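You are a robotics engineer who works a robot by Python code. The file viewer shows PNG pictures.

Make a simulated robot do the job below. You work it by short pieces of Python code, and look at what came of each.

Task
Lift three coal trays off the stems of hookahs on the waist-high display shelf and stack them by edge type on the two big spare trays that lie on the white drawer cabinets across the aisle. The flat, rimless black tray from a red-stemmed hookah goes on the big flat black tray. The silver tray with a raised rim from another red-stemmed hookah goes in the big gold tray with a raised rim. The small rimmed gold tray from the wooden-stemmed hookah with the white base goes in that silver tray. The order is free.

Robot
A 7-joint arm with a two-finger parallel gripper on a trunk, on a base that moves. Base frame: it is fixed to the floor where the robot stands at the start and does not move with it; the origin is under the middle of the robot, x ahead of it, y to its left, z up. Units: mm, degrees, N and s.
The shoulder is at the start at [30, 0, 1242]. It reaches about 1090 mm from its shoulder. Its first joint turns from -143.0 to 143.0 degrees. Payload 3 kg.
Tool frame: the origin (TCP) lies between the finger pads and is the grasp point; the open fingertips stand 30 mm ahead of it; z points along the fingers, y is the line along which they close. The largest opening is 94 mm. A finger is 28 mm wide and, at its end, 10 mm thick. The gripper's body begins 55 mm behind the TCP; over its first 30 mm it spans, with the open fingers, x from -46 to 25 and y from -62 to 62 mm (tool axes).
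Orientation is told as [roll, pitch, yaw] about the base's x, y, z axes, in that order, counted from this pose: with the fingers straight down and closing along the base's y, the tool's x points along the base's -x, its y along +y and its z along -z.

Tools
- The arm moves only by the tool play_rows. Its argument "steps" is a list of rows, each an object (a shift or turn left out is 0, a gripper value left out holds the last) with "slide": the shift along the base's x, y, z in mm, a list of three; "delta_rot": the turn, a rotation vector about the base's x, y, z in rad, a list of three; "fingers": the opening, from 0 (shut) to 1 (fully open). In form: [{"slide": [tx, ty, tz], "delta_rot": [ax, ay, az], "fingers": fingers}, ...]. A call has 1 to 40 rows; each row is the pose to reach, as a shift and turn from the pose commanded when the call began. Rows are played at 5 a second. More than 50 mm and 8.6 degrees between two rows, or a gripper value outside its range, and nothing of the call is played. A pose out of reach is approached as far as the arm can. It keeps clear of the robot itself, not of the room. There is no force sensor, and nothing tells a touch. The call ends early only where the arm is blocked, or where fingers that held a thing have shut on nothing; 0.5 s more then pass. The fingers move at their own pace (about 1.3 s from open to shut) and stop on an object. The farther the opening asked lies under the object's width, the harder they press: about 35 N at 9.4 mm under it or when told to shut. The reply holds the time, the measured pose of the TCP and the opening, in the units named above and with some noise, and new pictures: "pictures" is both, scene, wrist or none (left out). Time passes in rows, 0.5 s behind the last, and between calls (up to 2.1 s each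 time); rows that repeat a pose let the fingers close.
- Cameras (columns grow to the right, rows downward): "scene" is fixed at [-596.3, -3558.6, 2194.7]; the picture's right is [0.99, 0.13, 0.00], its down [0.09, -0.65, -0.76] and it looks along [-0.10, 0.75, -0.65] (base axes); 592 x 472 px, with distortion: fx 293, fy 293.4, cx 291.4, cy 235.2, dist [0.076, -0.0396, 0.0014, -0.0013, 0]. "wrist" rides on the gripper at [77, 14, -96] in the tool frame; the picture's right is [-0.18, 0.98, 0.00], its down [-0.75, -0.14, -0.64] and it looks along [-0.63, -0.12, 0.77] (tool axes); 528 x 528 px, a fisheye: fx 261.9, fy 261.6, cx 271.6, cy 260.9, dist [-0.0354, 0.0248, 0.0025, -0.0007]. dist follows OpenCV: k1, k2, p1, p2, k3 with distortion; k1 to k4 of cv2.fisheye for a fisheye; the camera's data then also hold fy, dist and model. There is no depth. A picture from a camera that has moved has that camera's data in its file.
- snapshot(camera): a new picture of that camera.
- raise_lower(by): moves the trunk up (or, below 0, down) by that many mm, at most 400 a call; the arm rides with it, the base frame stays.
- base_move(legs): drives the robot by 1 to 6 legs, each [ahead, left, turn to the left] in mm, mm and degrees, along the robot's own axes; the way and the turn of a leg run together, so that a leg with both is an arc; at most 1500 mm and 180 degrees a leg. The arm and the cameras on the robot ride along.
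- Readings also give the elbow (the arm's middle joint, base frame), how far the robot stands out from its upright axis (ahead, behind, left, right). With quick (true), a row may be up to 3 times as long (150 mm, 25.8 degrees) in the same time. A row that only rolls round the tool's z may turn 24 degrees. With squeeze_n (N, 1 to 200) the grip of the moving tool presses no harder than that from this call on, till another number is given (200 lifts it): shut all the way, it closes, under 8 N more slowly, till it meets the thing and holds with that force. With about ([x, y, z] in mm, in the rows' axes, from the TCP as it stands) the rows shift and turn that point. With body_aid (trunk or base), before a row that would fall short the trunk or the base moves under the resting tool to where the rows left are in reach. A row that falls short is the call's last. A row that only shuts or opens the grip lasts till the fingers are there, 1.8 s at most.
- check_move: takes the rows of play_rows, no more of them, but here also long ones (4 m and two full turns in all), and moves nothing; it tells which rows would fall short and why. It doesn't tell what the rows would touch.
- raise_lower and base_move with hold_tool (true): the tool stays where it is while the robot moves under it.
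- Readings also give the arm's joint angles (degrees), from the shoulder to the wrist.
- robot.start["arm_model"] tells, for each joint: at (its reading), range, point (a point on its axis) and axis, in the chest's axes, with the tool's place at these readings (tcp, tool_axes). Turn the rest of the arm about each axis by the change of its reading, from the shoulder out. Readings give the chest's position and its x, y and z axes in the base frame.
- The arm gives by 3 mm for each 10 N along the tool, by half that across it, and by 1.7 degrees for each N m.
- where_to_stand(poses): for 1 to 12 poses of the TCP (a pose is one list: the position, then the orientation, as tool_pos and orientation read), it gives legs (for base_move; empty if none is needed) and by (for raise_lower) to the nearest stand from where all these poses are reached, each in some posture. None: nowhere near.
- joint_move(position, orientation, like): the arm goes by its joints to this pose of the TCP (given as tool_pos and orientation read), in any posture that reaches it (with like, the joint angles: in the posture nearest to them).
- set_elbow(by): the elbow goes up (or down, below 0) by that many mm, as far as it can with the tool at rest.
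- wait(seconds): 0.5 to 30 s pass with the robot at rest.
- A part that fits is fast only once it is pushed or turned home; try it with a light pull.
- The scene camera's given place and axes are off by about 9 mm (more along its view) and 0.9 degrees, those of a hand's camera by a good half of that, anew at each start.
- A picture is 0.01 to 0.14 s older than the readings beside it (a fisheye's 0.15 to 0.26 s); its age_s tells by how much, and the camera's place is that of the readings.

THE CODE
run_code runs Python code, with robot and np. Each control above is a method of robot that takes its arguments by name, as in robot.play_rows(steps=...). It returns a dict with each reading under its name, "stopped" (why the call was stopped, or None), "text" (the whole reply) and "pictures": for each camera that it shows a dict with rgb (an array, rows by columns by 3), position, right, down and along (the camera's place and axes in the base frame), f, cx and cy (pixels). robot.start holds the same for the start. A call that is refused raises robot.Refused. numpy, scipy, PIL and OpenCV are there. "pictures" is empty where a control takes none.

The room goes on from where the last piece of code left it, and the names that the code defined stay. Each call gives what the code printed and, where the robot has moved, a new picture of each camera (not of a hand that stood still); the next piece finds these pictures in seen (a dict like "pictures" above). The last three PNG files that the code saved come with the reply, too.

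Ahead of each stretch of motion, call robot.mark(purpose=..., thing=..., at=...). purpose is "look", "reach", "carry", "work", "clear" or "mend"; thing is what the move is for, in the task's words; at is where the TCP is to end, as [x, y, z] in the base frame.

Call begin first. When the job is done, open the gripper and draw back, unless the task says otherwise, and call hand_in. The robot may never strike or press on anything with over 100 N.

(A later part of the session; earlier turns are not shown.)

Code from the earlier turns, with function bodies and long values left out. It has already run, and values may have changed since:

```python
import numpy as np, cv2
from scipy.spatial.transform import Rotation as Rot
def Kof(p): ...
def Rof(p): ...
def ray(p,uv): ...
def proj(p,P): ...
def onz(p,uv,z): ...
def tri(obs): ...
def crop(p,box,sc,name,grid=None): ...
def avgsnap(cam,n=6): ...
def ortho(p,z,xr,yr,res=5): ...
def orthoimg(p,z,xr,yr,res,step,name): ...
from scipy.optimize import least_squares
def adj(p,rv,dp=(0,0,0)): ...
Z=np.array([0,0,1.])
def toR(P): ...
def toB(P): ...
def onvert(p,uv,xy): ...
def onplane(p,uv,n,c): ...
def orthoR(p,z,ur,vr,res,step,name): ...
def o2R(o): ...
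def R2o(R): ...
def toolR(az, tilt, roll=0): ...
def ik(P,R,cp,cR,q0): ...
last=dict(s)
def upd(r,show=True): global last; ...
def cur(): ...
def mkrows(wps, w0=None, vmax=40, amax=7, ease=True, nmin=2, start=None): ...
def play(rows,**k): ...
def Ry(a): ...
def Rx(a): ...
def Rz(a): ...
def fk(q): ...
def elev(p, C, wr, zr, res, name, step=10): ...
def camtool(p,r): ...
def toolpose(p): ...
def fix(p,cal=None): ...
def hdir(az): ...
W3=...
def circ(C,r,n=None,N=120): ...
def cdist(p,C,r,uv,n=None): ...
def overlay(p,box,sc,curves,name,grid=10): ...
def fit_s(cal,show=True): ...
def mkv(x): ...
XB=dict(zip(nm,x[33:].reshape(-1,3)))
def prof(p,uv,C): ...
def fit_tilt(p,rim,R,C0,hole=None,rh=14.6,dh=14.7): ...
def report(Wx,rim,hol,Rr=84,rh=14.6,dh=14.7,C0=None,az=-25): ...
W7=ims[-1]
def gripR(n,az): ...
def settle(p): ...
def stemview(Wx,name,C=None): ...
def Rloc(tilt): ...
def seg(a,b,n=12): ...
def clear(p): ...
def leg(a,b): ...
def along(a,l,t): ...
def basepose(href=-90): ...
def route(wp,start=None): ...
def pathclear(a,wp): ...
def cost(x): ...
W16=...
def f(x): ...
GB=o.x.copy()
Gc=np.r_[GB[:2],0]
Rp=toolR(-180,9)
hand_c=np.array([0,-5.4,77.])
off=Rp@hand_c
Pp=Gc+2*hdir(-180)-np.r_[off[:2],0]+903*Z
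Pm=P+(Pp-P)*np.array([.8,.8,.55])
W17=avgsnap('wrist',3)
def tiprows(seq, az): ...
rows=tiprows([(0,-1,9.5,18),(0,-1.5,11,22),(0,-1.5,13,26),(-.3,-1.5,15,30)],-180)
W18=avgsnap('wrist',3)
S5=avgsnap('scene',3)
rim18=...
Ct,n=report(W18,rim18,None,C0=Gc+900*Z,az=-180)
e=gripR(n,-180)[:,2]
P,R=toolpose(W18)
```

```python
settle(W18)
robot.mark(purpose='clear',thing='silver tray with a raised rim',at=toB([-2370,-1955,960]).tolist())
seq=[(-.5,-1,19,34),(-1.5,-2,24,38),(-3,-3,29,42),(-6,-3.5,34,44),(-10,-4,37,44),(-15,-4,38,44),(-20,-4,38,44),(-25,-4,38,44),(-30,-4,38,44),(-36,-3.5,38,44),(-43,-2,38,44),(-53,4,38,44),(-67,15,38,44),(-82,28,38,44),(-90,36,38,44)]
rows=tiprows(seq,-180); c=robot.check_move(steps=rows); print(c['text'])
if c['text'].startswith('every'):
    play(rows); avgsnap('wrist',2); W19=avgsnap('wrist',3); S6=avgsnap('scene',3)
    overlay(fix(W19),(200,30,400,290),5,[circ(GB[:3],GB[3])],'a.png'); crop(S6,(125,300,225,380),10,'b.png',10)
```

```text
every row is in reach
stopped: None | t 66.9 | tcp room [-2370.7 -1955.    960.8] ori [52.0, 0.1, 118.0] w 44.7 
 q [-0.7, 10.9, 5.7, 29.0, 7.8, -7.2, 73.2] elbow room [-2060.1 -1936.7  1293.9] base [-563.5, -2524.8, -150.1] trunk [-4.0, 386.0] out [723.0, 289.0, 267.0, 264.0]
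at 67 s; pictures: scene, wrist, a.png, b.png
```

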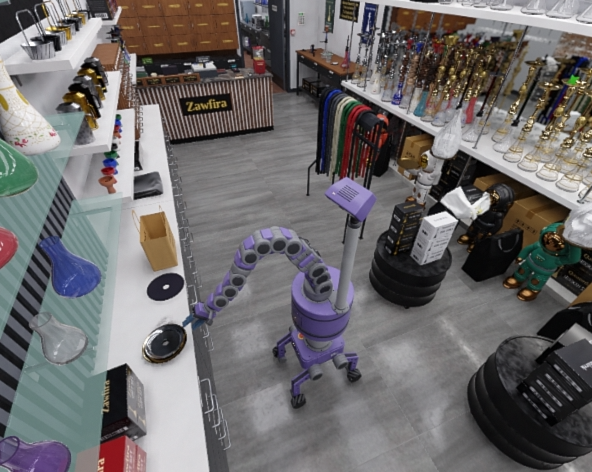

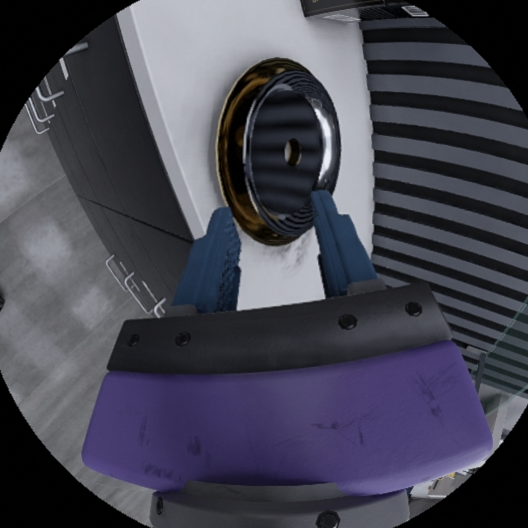

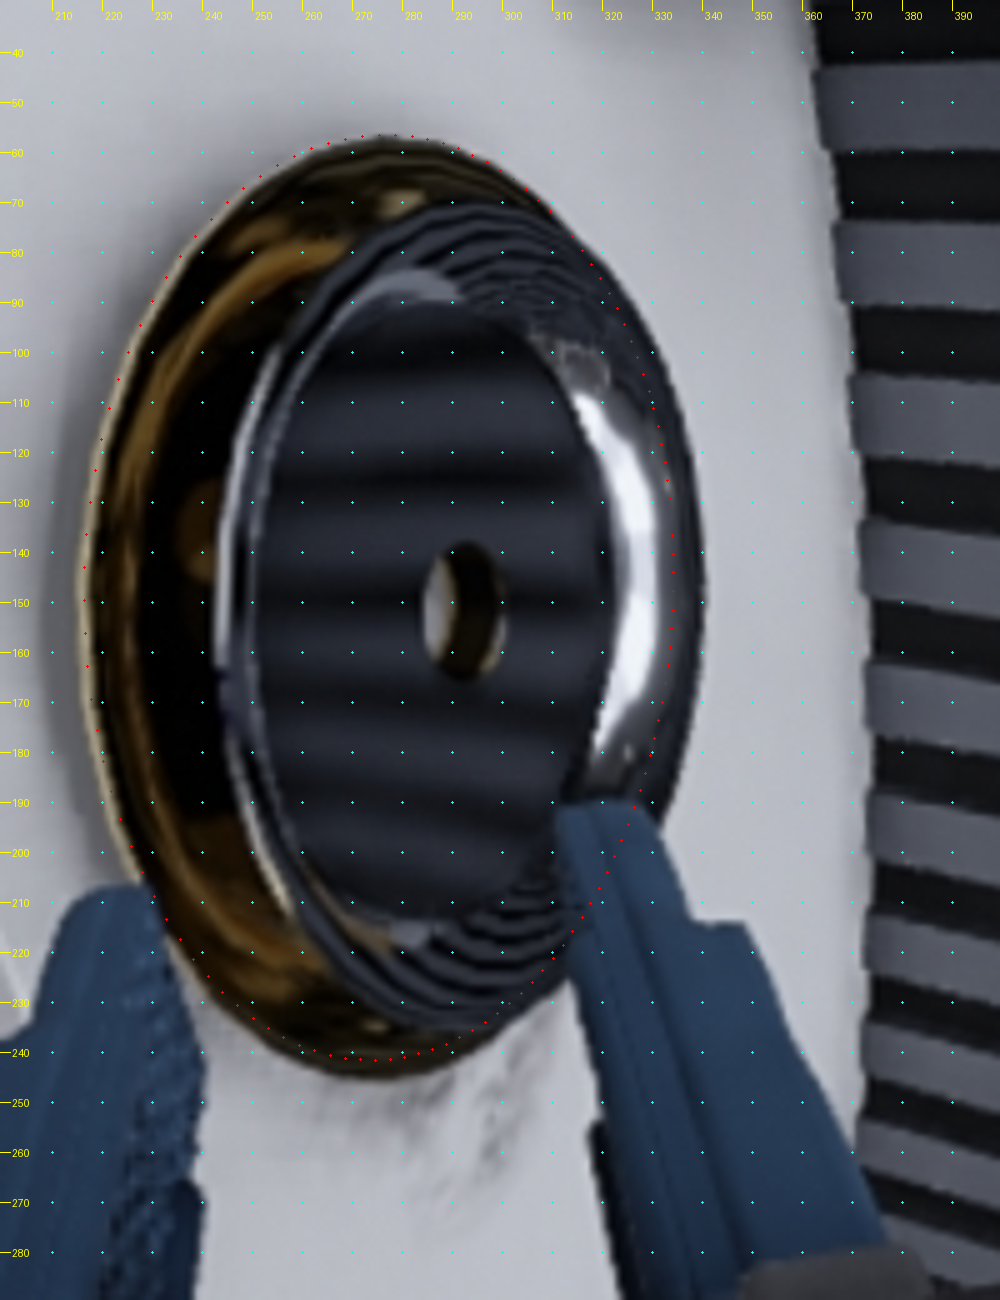

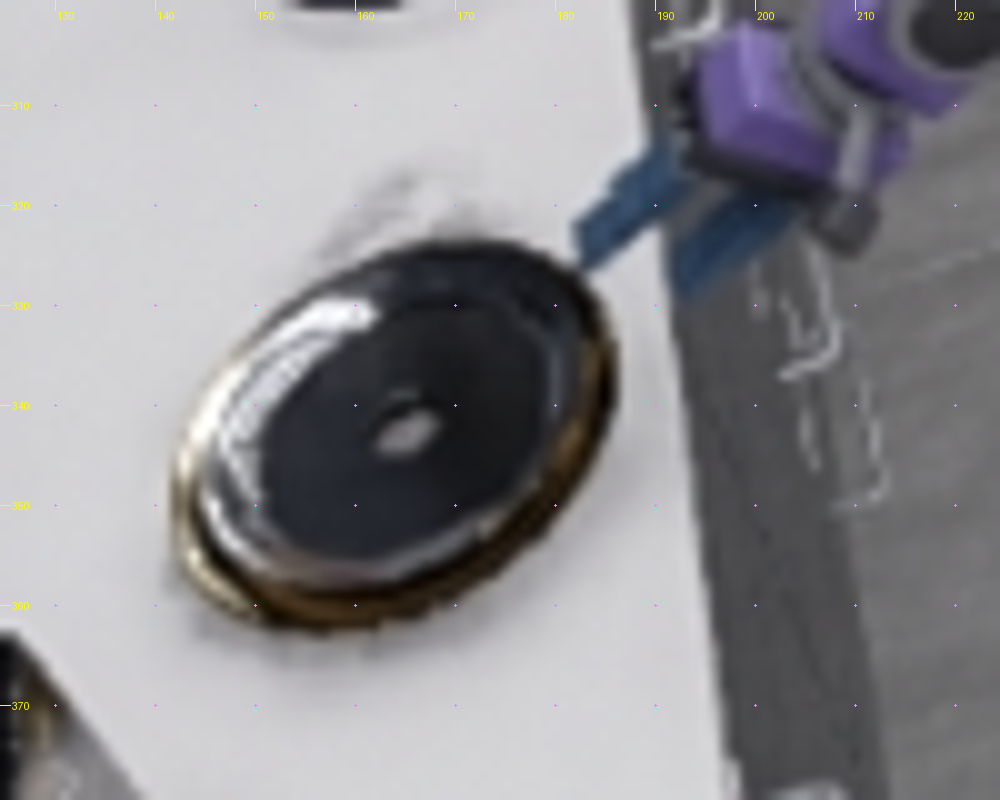

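```python
rim19=[(295,69.5),(280,72.5),(266,82),(254,99),(246,120),(242.5,145),(243,170),(248,194),(258,214),(272,230),(288,236),(305,231),(315,76.5),(327,91),(336,113),(340.5,145),(338,175),(332.5,196)]
Ct,n=report(W19,rim19,[(292.5,137.7),(292,166),(284,152),(300.8,151)],C0=Gc+889*Z,az=-180); SIL=Ct.copy()
g19=[(278,56.5),(255,63),(238,78),(225,99),(217,128),(215,155),(218,182),(227,205),(243,232),(258,242),(274,245.5),(290,242),(298,61)]
Ct,n=report(W19,g19,None,Rr=GB[3],C0=GB[:3],az=-180)
S_after1=S6
b=basepose(-180); wp=[(-1520,-700,-262),(-1250,620,-295),(-370,840,-425)]
legs=route(wp,b)
settle(W19); P,R=cur()
Pc=toB([b[0],b[1],1340])+520*hdir(b[2]); Rc=toolR(b[2],5)
rows=mkrows([(P-45*hdir(-180)+120*Z,toolR(b[2],27),None),(Pc,Rc,None)],vmax=40); print(robot.check_move(steps=rows)['text'])
```

```text
C [-2508.1 -1953.5   894.2] tilt -0.4 0.2 hole [-2508.2 -1953.4   879.5] [-0.3 -0.5 -0.   0.1  0.3 -0.   0.2  0.4 -0.5 -0.   0.3 -0.2  0.7  0.1 -0.5 -0.6 -0.3  0.5  0.3  0.  -0.3  0.3]
C [-2509.4 -1954.    880.7] tilt -1.0 0.2 hole [-2509.7 -1954.    866. ] [-0.2 -0.1 -0.1  0.3 -0.1  0.1  0.4 -1.1  0.6  0.1 -0.  -0.1  0.2]
[746.6, -1173.2, -83.7] [378, 293, 219, 173, 153, 162, 197, 259, 348, 454, 374]
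[1364.2, -72.9, -33.0] [374, 387, 403, 394, 362, 332, 313, 299, 292, 290, 295]
[1101.5, 275.4, -130.0] [295, 378, 453, 516, 564, 594, 552, 499, 370, 239, 179]
every row is in reach
at 67 s; pictures: scene, wrist
```

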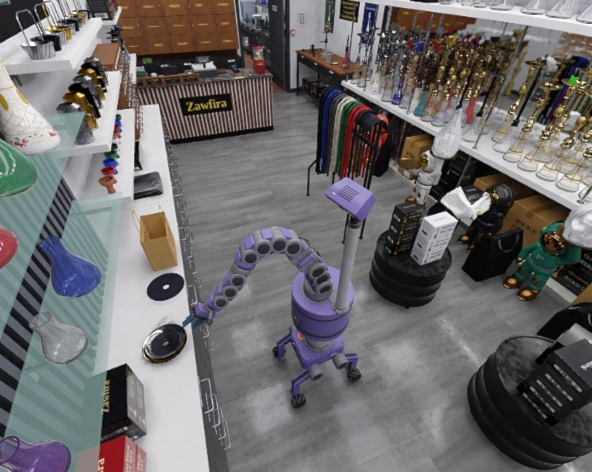

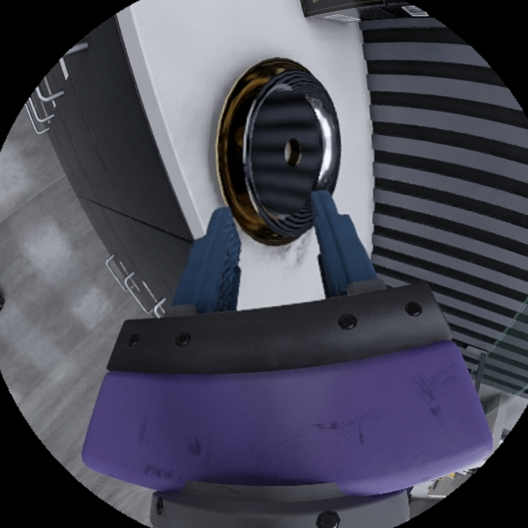

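```python
robot.mark(purpose='clear',thing='silver tray with a raised rim',at=Pc.tolist())
play(rows)
Bk=np.r_[XB['bh'][:2],1431.]
robot.mark(purpose='reach',thing='flat, rimless black tray',at=(Bk-90*hdir(-27)).tolist())
upd(robot.raise_lower(by=190))
b=basepose(-180); legs=route([(-1450,-720,-258),(-1280,620,-298),(-385,860,-425)],b)
upd(robot.base_move(legs=legs)); print(basepose())
```

```text
stopped: None | t 69.9 | tcp room [-2210.  -1971.9  1339. ] ori [84.7, 0.3, 119.7] w 44.7 
 q [-0.8, -6.4, 3.0, 33.5, 10.1, -6.6, 75.4] elbow room [-1768.  -1944.7  1448.7] base [-563.4, -2524.7, -150.1] trunk [-4.0, 386.0] out [551.0, 290.0, 267.0, 264.0]
stopped: None | t 72.8 | tcp room [-2210.  -1972.3  1528.8] ori [84.8, 0.3, 119.7] w 44.7 
 q [-0.8, -6.4, 3.1, 33.5, 10.3, -6.6, 75.0] elbow room [-1765.6 -1942.2  1635.1] base [-563.4, -2524.7, -150.1] trunk [-194.0, 196.0] out [552.0, 290.0, 267.0, 264.0]
[626.1, -1218.0, -79.7] [378, 307, 244, 208, 197, 211, 251, 317, 405, 376, 291]
[1378.4, 18.5, -40.0] [291, 319, 354, 381, 359, 335, 321, 314, 314, 320, 334]
[1100.2, 326.1, -127.0] [334, 410, 478, 534, 575, 595, 556, 508, 394, 263, 192]
stopped: None | t 91.8 | tcp room [-182.2  414.2 1529.7] ori [84.7, 0.3, -126.9] w 44.7 
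 q [-0.7, -6.4, 3.2, 33.4, 10.2, -6.6, 75.0] elbow room [-386.9  809.4 1634.3] base [-771.7, 591.3, -37.0] trunk [-193.0, 197.0] out [551.0, 293.0, 263.0, 271.0]
[-400.7  885.8  -65.2]
at 92 s; pictures: scene, wrist
```

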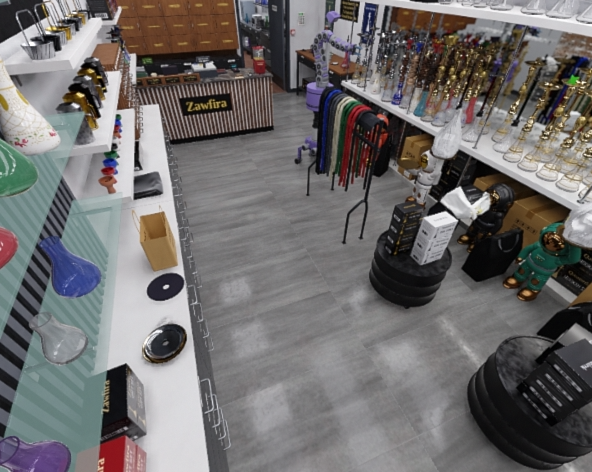

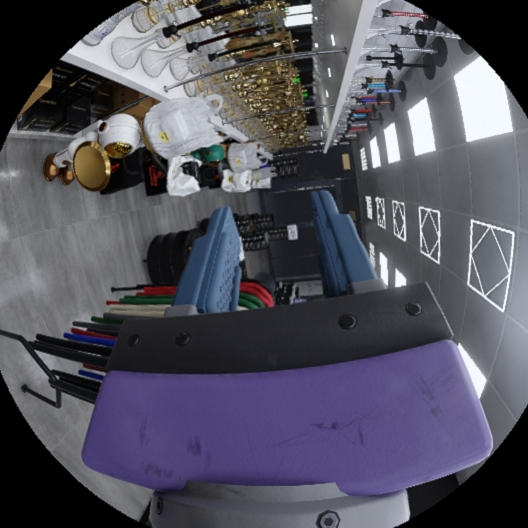

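```python
W20=avgsnap('wrist',2); p=fix(W20)
print(proj(p,[XB['figtray'],XB['pole2'],XB['bds'],XB['ds'],toB([-850,150,0]),toB([-638,-849,0])]))
overlay(p,(0,0,360,420),3,[np.array([XB['figtray'],XB['pole2'],XB['bds'],XB['ds'],XB['top'],XB['bh'],toB([-850,150,0]),toB([-638,-849,0])]),circ(XB['figtray'],128,N=30)],'a.png',20)
route([(-15,-45,-68)])
```

```text
[[ 90.3 164.6]
 [165.3  88.1]
 [153.9  61.1]
 [127.5  50. ]
 [ 23.4 388.1]
 [111.6 289.4]]
[1007.5, -15.7, -2.8] [208, 187, 182, 119, 108, 105, 103, 102, 101, 100, 117]
at 92 s; pictures: a.png
```

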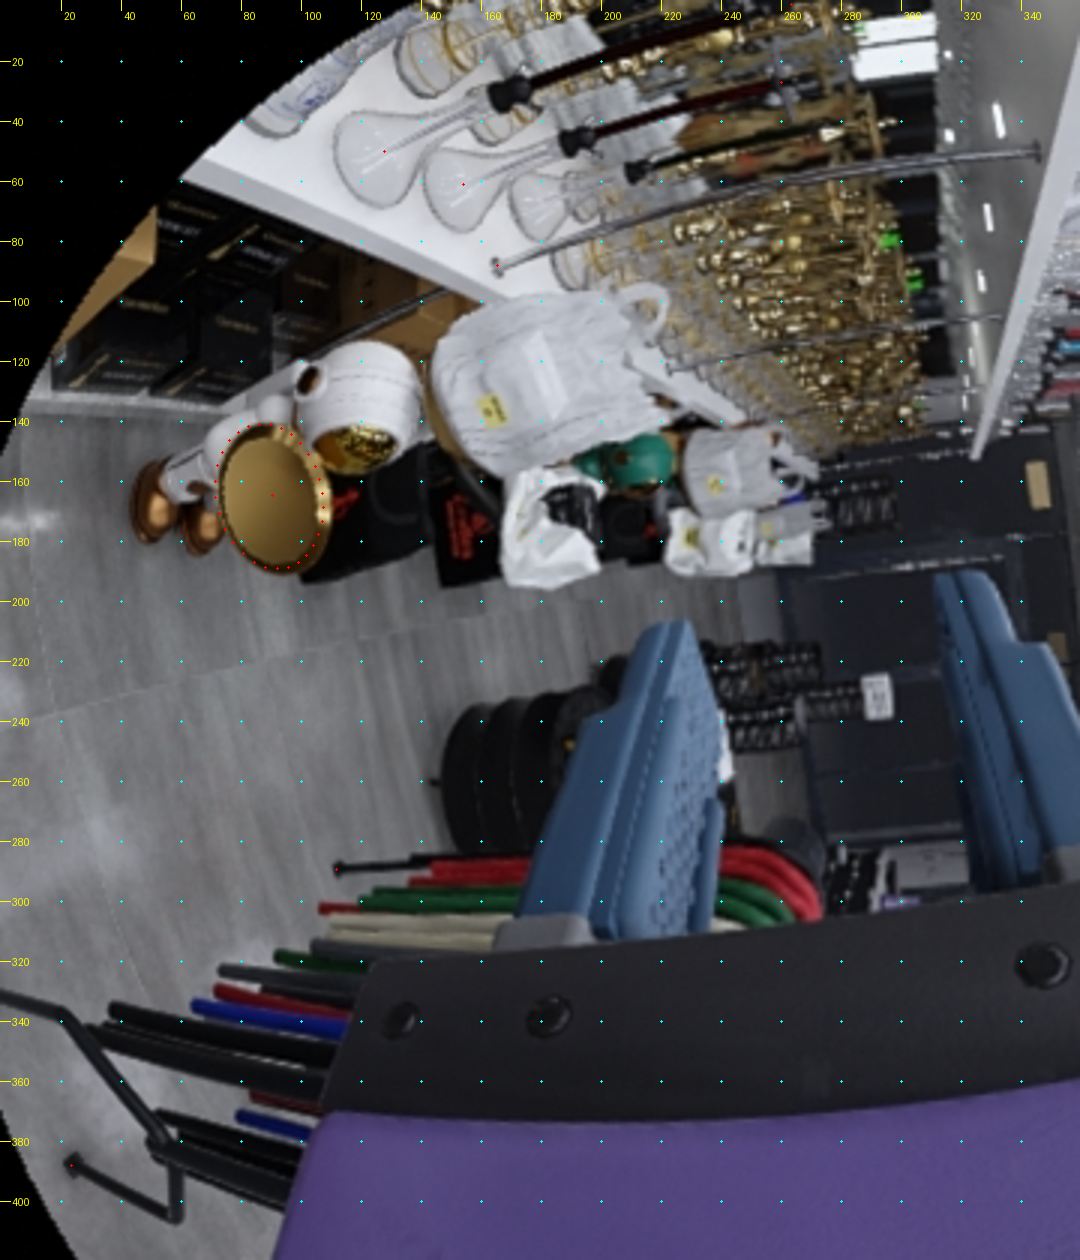

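```python
b3=[(376.5,198.5),(370,205),(362,218),(356,233),(351.5,250),(381.5,203),(383.3,215),(381,235),(372,262),(362,277)]
b6=[(381,216.7),(372,226),(363,243),(357,262),(353.5,280),(386,224),(385.5,245),(376,276)]
def f(x): return np.r_[cdist(fix(W3),x[:3],x[3],b3),cdist(fix(W7),x[:3],x[3],b6),(x[:2]-Bk[:2])/2]
o=least_squares(f,np.r_[Bk,80]); print(toR(o.x[:3]),o.x[3],o.fun); RB=o.x[3]
legs=route([(-15,-45,-68)]); upd(robot.base_move(legs=legs)); print(basepose())
if last['stopped'] is None:
    Pv=np.r_[Bk[:2],1490]-(RB+110)*hdir(-29); Rv=toolR(-29,12)
    rows=mkrows([(Pv,Rv,36)],vmax=40,amax=6); c=robot.check_move(steps=mkrows([(Pv,Rv,36),(Bk-(RB+55)*hdir(-29),toolR(-29,0),30),(Bk-(RB+5)*hdir(-29),toolR(-29,0),30),(Bk+80*Z-(RB+5)*hdir(-29),toolR(-29,0),30)],vmax=40,amax=6)); print(c['text'])
    if c['text'].startswith('every'):
        play(rows); avgsnap('wrist',1); W21=avgsnap('wrist',3)
        overlay(fix(W21),(160,40,340,260),6,[circ(Bk,RB)],'a.png')
```

```text
[ 708.  -608.6 1433.1] 74.71937843696142 [-0.1 -1.8 -1.  -0.4 -0.   0.4  0.5  0.3  0.  -0.8  0.3  0.1  1.3  1.1  0.4  0.4  0.6 -0.9  0.5  0.2]
[1007.5, -15.7, -2.8] [208, 187, 182, 119, 108, 105, 103, 102, 101, 100, 117]
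stopped: None | t 97.0 | tcp room [ 180.1 -535.7 1529.1] ori [84.8, 0.2, -130.0] w 44.7 
 q [-0.7, -6.5, 3.2, 33.4, 10.2, -6.6, 75.0] elbow room [  -2.1 -131.1 1635.4] base [16.6, -54.0, -40.0] trunk [-193.0, 197.0] out [551.0, 296.0, 263.0, 271.0]
[-10.9 -55.4 -68.2]
every row is in reach
stopped: None | t 100.8 | tcp room [ 545.3 -518.2 1491.6] ori [77.9, 0.2, -90.7] w 38.0 
 q [-41.3, 5.1, 15.6, 21.5, -3.4, 0.0, 63.1] elbow room [ 148.9 -299.  1593.7] base [16.2, -53.9, -40.0] trunk [-193.0, 197.0] out [674.0, 295.0, 376.0, 271.0]
at 101 s; pictures: scene, wrist, a.png
```

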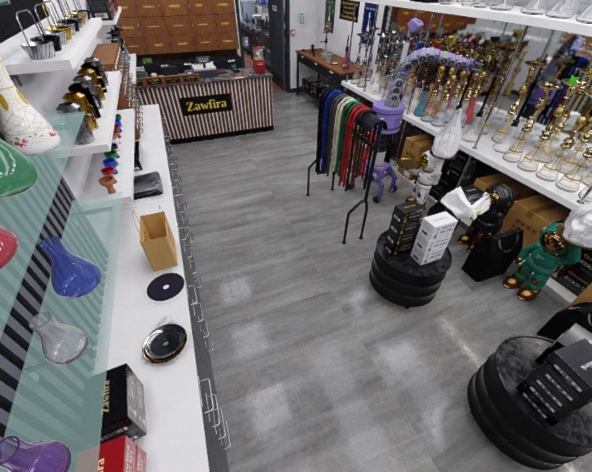

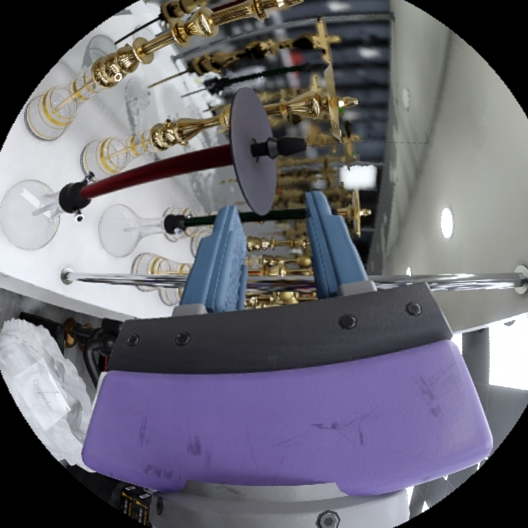

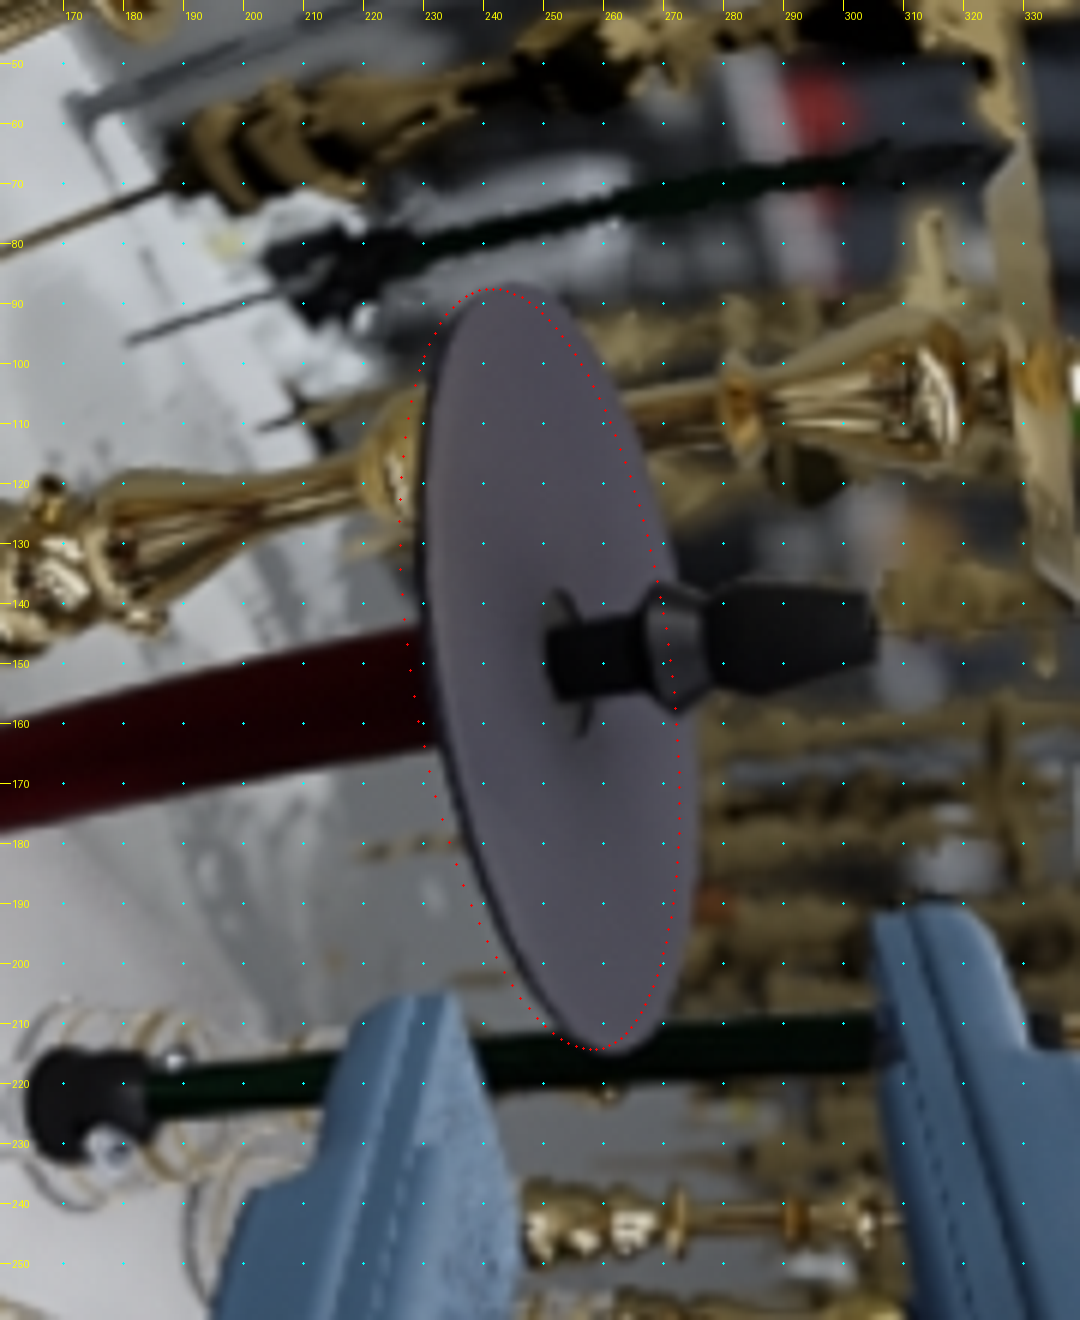

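```python
b21=[(244.5,86.7),(237,91),(232.5,102),(230.5,125),(232,150),(236.5,175),(244,197),(253,211),(261.5,215),(269,209),(274.5,195),(276.5,175),(272,135),(266,113),(258,96)]
Ct,n=report(W21,b21,None,Rr=75,C0=Bk,az=-29); Bk2=Ct-Z
settle(W21)
Rg=toolR(-29,0); Pp=Bk2-118*hdir(-29)
robot.mark(purpose='reach',thing='flat, rimless black tray',at=(Bk2-87*hdir(-29)).tolist())
P,R=cur(); Pm=P+(Pp-P)*np.array([.55,.55,.8])
play(mkrows([(Pm,toolR(-29,2.5),34),(Pp,Rg,30)],vmax=22,amax=5)); print(toR(Pp))
avgsnap('wrist',1); W22=avgsnap('wrist',3); print(toR(toolpose(W22)[0]))
overlay(fix(W22),(190,50,370,290),6,[circ(Bk2,75)],'a.png')
```

```text
C [ 705.5 -607.4 1435.7] tilt -0.3 -0.2 hole [ 705.6 -607.4 1421. ] [-0.2  0.5  0.2 -0.5 -0.5  0.   0.4  0.3 -0.2 -0.5  0.4  0.6 -0.2 -0.2  0. ]
stopped: None | t 102.7 | tcp room [ 603.4 -552.2 1433.3] ori [90.0, 0.0, -90.9] w 30.6 
 q [-59.8, 7.7, 30.9, 18.5, -33.8, -5.5, 67.6] elbow room [ 191.3 -344.5 1488.7] base [16.3, -53.9, -40.0] trunk [-193.0, 197.0] out [722.0, 294.0, 414.0, 271.0]
[ 602.3 -550.2 1434.7]
[ 603.2 -550.9 1433.6]
at 103 s; pictures: scene, wrist, a.png
```

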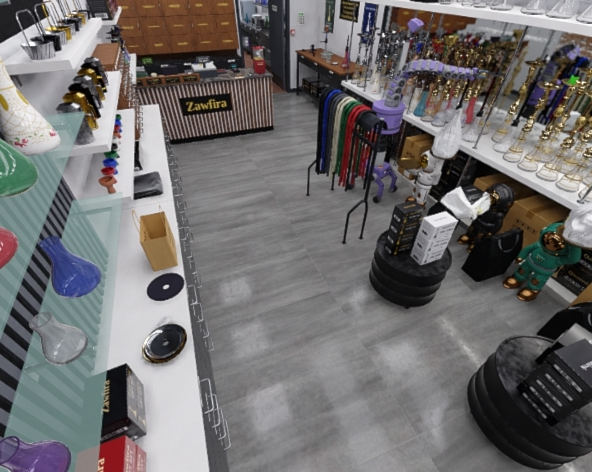

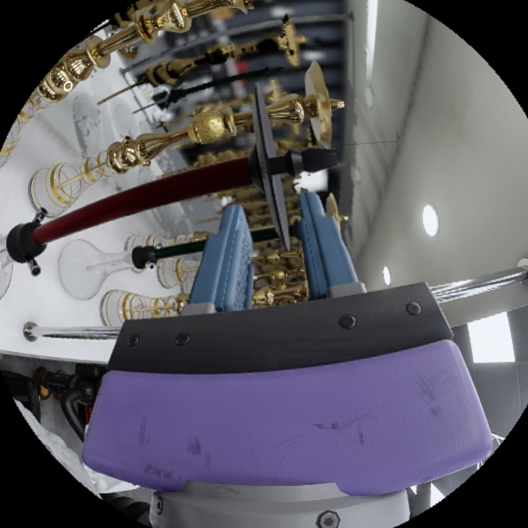

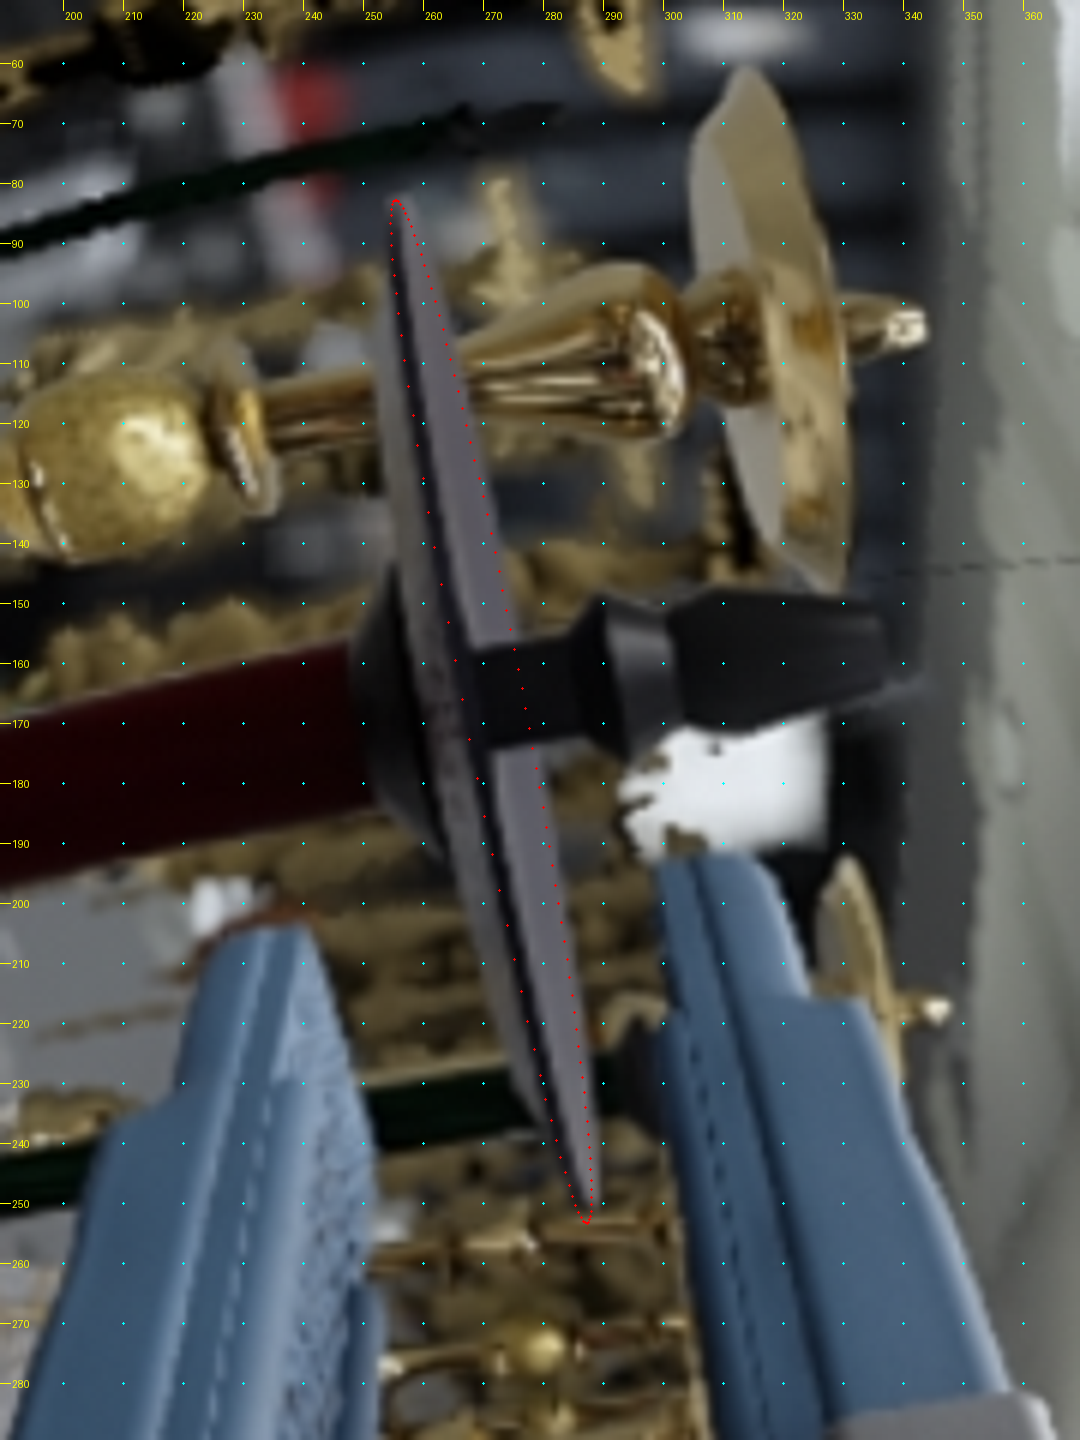

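```python
p=fix(W22)
top22=[(256.5,82),(262,94),(267,114),(272.5,136),(276.5,154),(281,178),(285,205),(288.5,230),(289.3,248),(287,252.5),(258,100),(262,125),(266.5,150),(272.5,182),(277.5,210),(283,236)]
bot22=[(252,100),(252.3,120),(255,140),(259,168),(264,193),(270,215),(275.5,232)]
def f(x): return np.r_[cdist(p,x[:3],x[3],top22),cdist(p,[x[0],x[1],x[4]],x[5],bot22),cdist(fix(W21),x[:3]+x[6:9],x[3],b21),x[6:9]/.7]
o=least_squares(f,np.r_[Bk2+Z,75,1429,60,0,0,0]); print(toR(o.x[:3]),o.x[3:],o.fun); BK=o.x.copy()
elev(p,BK[:3],(-90,90),(1410,1500),0.125,'a.png')
settle(W22)
Cb=np.r_[BK[:2],0]; zmid=(BK[2]+BK[4])/2
Pg=Cb+(zmid+.8)*Z-76*hdir(-29)
print(robot.check_move(steps=mkrows([(Pg,Rg,24),(Pg+80*Z,Rg,24)],vmax=12))['text'])
```

```text
[ 703.9 -605.8 1436.3] [  74.8 1429.3   60.7    0.1   -0.1    0.1] [ 0.4 -0.1 -0.3  0.3  0.6  0.7  0.3  0.4 -0.5  1.1 -0.  -0.2 -0.4 -0.4  0.2  0.5  0.1 -0.3 -0.3  0.5  0.6 -0.1 -0.6 -0.5  0.1 -0.  -0.6 -0.3  0.2
  0.6  0.4 -0.5 -0.8  0.3  0.6  0.   0.1  0.3  0.1 -0.1  0.1]
every row is in reach
at 103 s; pictures: scene, wrist, a.png
```

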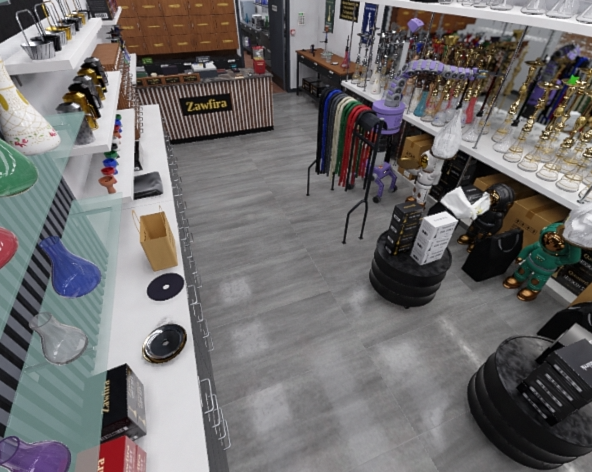

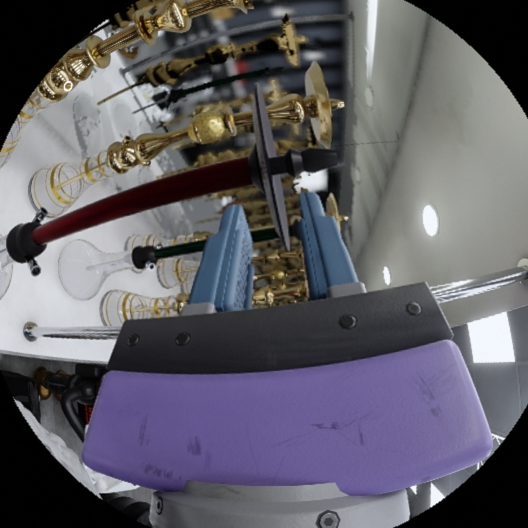

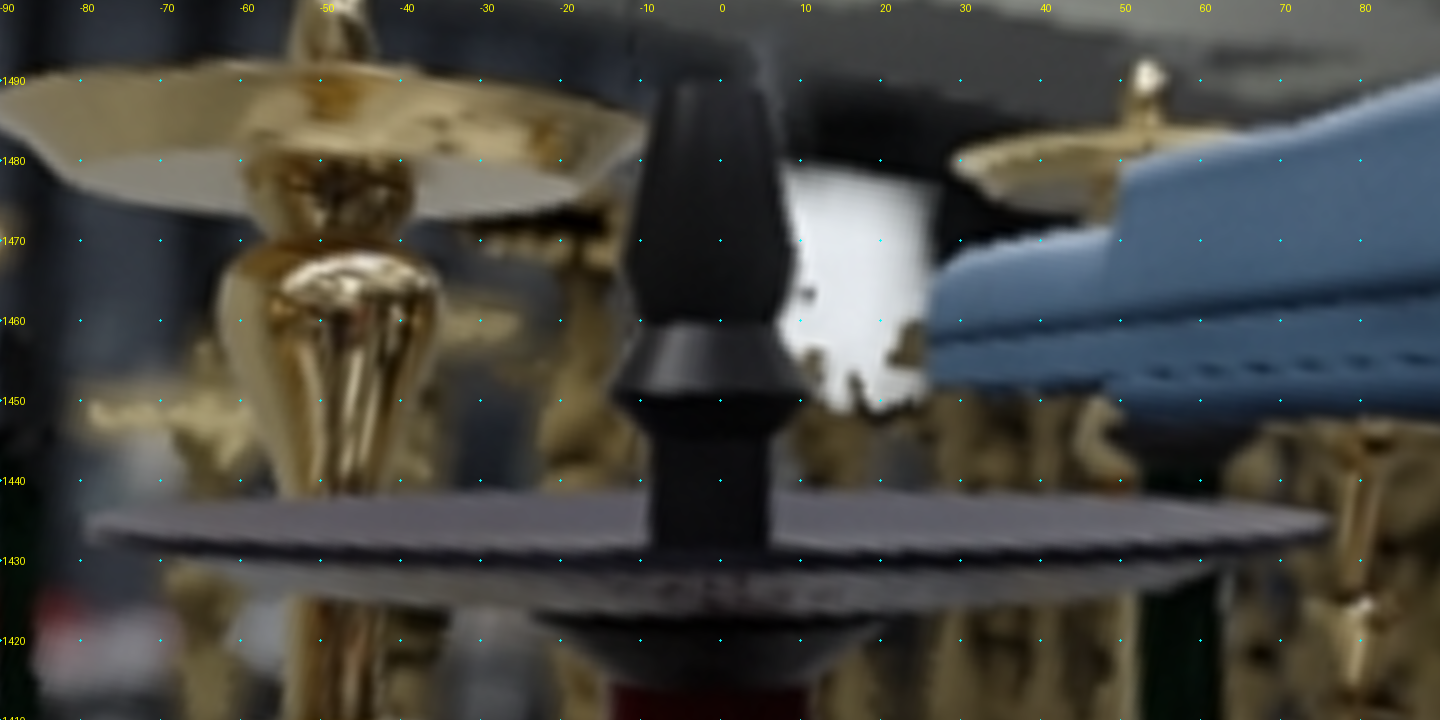

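```python
robot.mark(purpose='reach',thing='flat, rimless black tray',at=Pg.tolist())
rows=mkrows([(Pg+1.0*hdir(61),Rg,24)],vmax=14,amax=4)
e=dict(rows[-1]); rows+=[dict(e,fingers=.16),dict(e,fingers=0)]
play(rows,squeeze_n=15); print(toR(Pg))
avgsnap('wrist',1); W23=avgsnap('wrist',3); print(toR(toolpose(W23)[0]))
overlay(fix(W23),(190,50,390,310),5,[circ(BK[:3],BK[3]),circ(Cb+BK[4]*Z,BK[5]),circ(Cb+1489*Z,6,N=12),circ(Cb+1451*Z,13,N=24)],'a.png')
```

```text
stopped: None | t 106.1 | tcp room [ 637.4 -568.6 1433.8] ori [90.0, 0.2, -90.9] w 5.4 
 q [-59.4, 11.0, 26.5, 15.9, -48.0, -5.2, 94.0] elbow room [ 236.4 -341.8 1489.7] base [16.2, -53.9, -40.0] trunk [-193.0, 197.0] out [751.0, 294.0, 440.0, 271.0]
[ 637.4 -568.9 1433.6]
[ 638.2 -567.  1433.6]
at 106 s; pictures: scene, wrist, a.png
```

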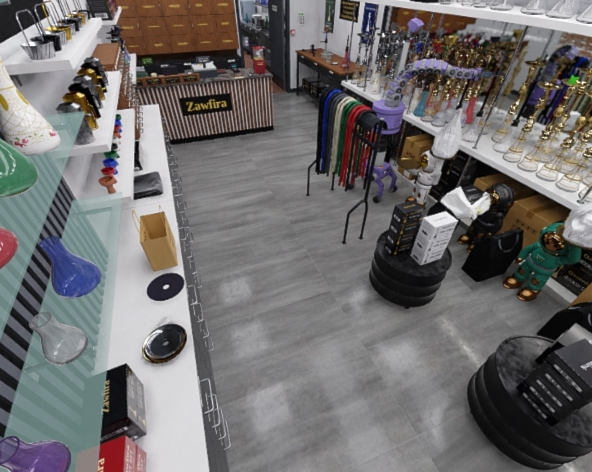

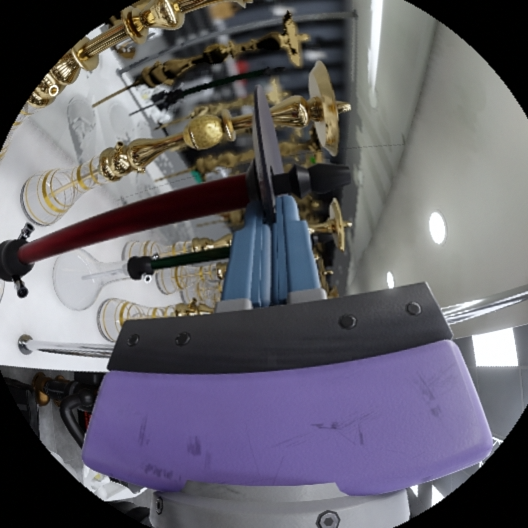

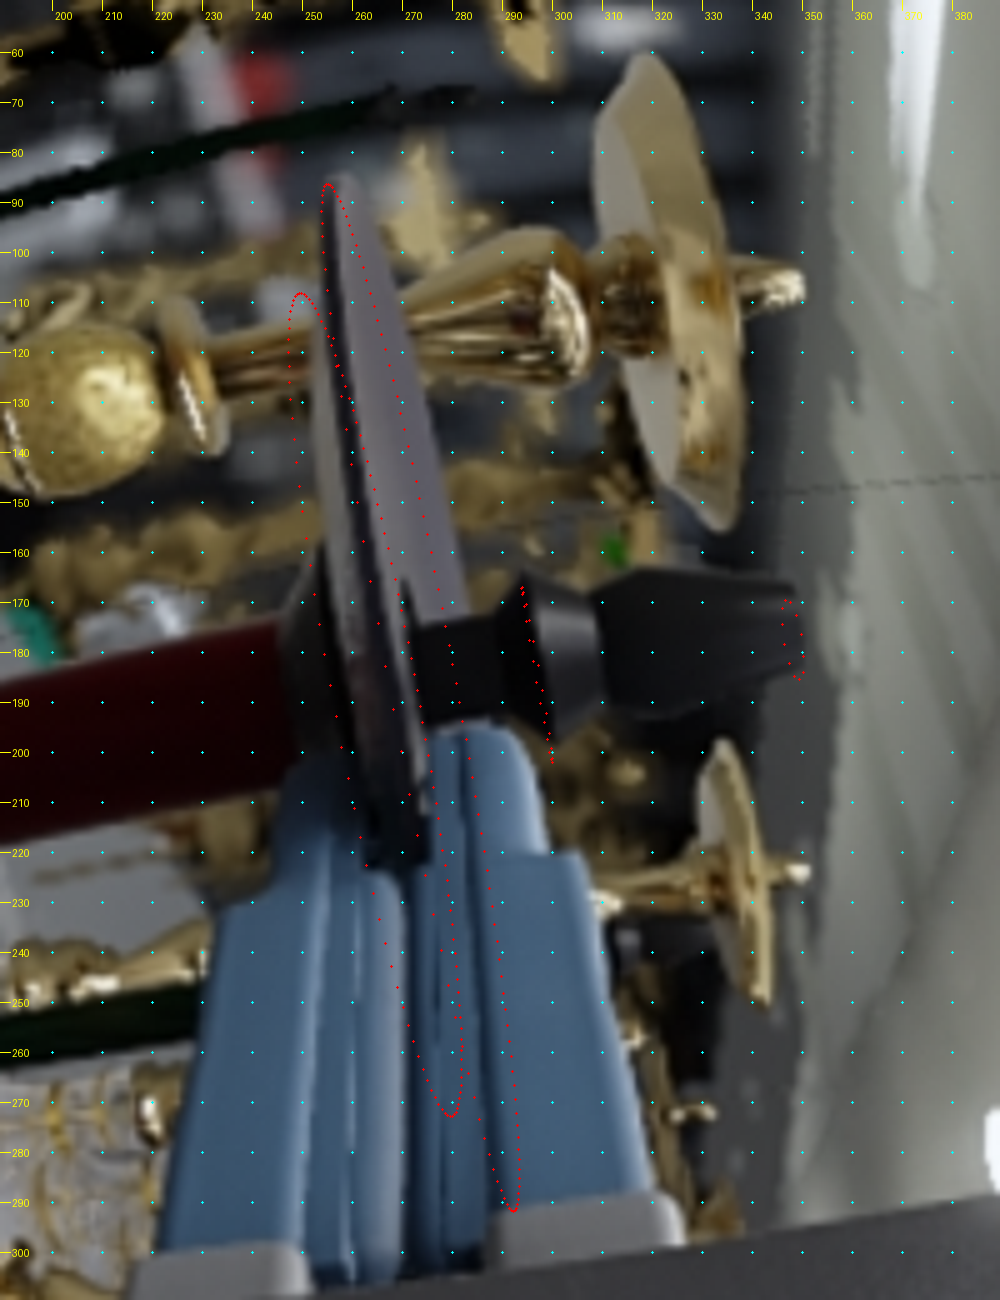

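```python
P,R=cur()
robot.mark(purpose='carry',thing='flat, rimless black tray',at=(P+82*Z).tolist())
play([{'slide':[0,0,z]} for z in (2,6,11,16,21,25,27)])
avgsnap('wrist',1); W24=avgsnap('wrist',3); print(toR(toolpose(W24)[0]))
stemview(W24,'a.png',Cb)
```

```text
stopped: None | t 107.9 | tcp room [ 638.5 -568.3 1460.8] ori [90.0, 0.2, -90.8] w 5.4 
 q [-56.3, 11.0, 23.3, 15.7, -49.6, -4.4, 100.7] elbow room [ 239.4 -335.5 1508.6] base [16.2, -53.9, -40.0] trunk [-193.0, 197.0] out [751.0, 294.0, 440.0, 271.0]
[ 637.6 -567.7 1460.3]
at 108 s; pictures: scene, wrist, a.png
```

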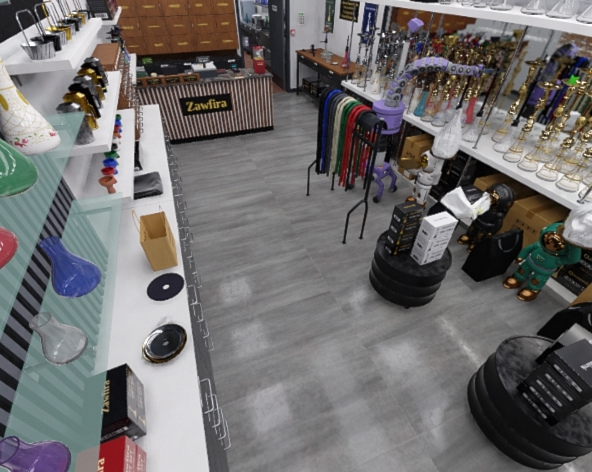

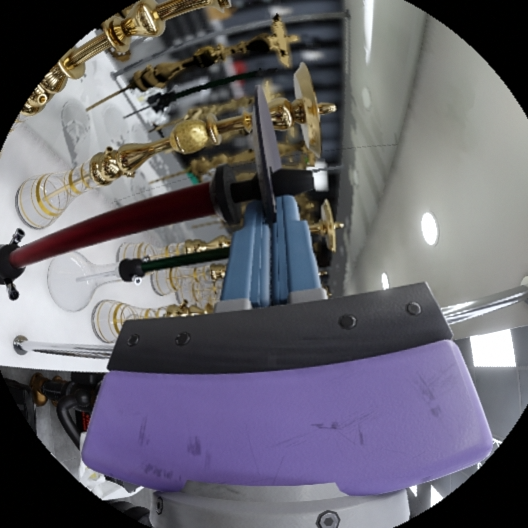

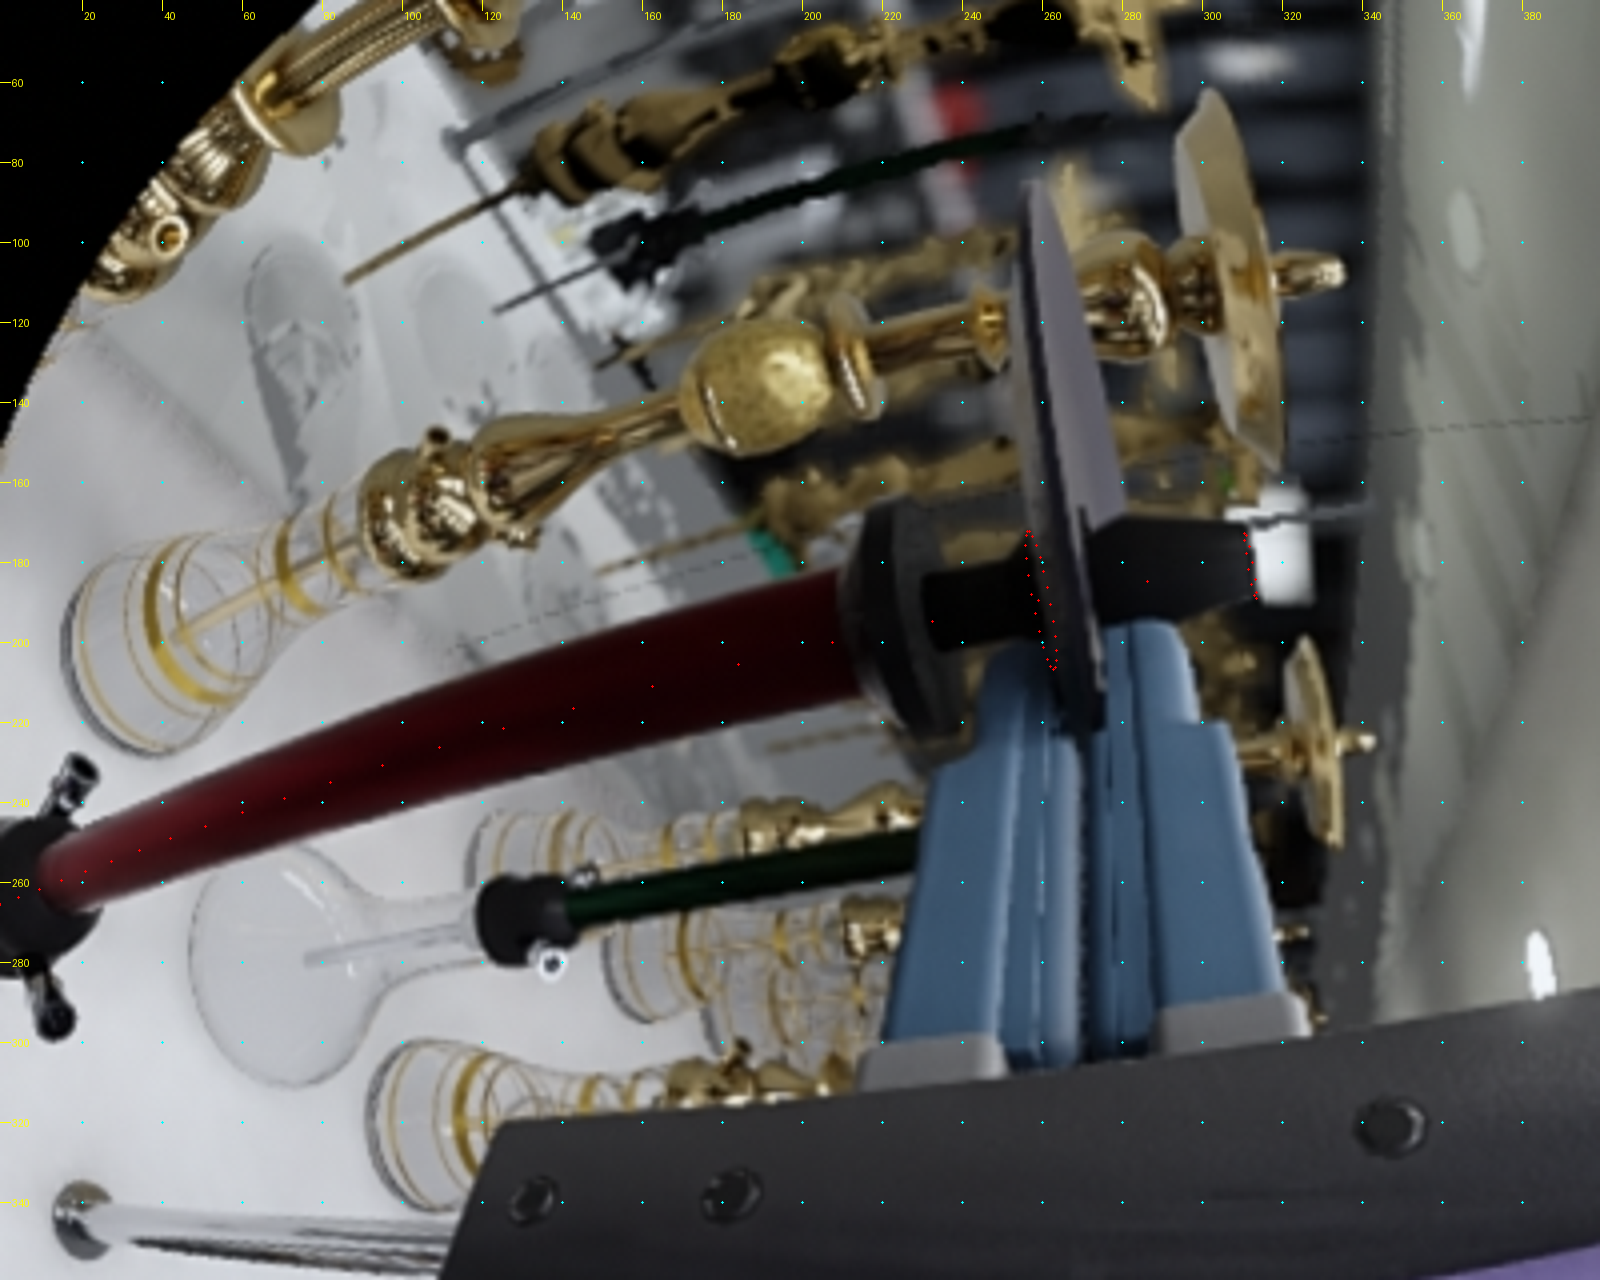

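```python
settle(W24); P,R=cur(); b=basepose()
Pc=toB([b[0],b[1],1530])+530*hdir(b[2]); Rc=toolR(b[2],2)
up=[{'slide':[0,0,z]} for z in (3,10,19,29,40,51)]
st=(P+51*Z,R)
r2=mkrows([(P+62*Z-8*hdir(-29),R,None),(P+68*Z-45*hdir(-29),R,None),(P+70*Z-170*hdir(-20),toolR(-37,1),None),(Pc,Rc,None)],vmax=36,amax=5,start=st)
for r_ in r2: r_['slide'][2]+=51
rows=up+r2; print([np.round(r_['slide']).tolist() for r_ in rows[5:11]])
c=robot.check_move(steps=rows); print(c['text'],len(rows))
robot.mark(purpose='carry',thing='flat, rimless black tray',at=toB([-2422,-1592,886]).tolist())
if c['text'].startswith('every'): play(rows)
legs=route([(-345,780,-67),(-1400,640,-105),(-1490,-600,-120),(-1730,-1592,-181)])
```

```text
[[0, 0, 51], [-5.0, 0.0, 58.0], [-28.0, 0.0, 65.0], [-61.0, -3.0, 68.0], [-94.0, -9.0, 69.0], [-127.0, -16.0, 69.0]]
every row is in reach 22
stopped: None | t 113.2 | tcp room [ 185.6 -546.6 1531.1] ori [87.9, -0.2, -129.9] w 5.5 
 q [1.0, -5.8, -0.9, 33.7, -3.8, -8.5, 95.0] elbow room [  26.1 -134.2 1632.1] base [16.2, -53.8, -40.0] trunk [-193.0, 197.0] out [560.0, 296.0, 263.0, 271.0]
[-899.3, 9.6, 1.2] [123, 101, 102, 103, 103, 105, 106, 107, 122, 181, 183]
[67.3, -1081.9, -38.0] [183, 222, 193, 172, 177, 177, 167, 153, 213, 321, 443]
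[1183.4, 392.5, -15.0] [443, 409, 373, 334, 291, 248, 248, 256, 269, 285, 305]
[731.4, 781.6, -61.0] [305, 265, 240, 233, 295, 326, 291, 307, 370, 394, 342]
at 113 s; pictures: scene, wrist
```

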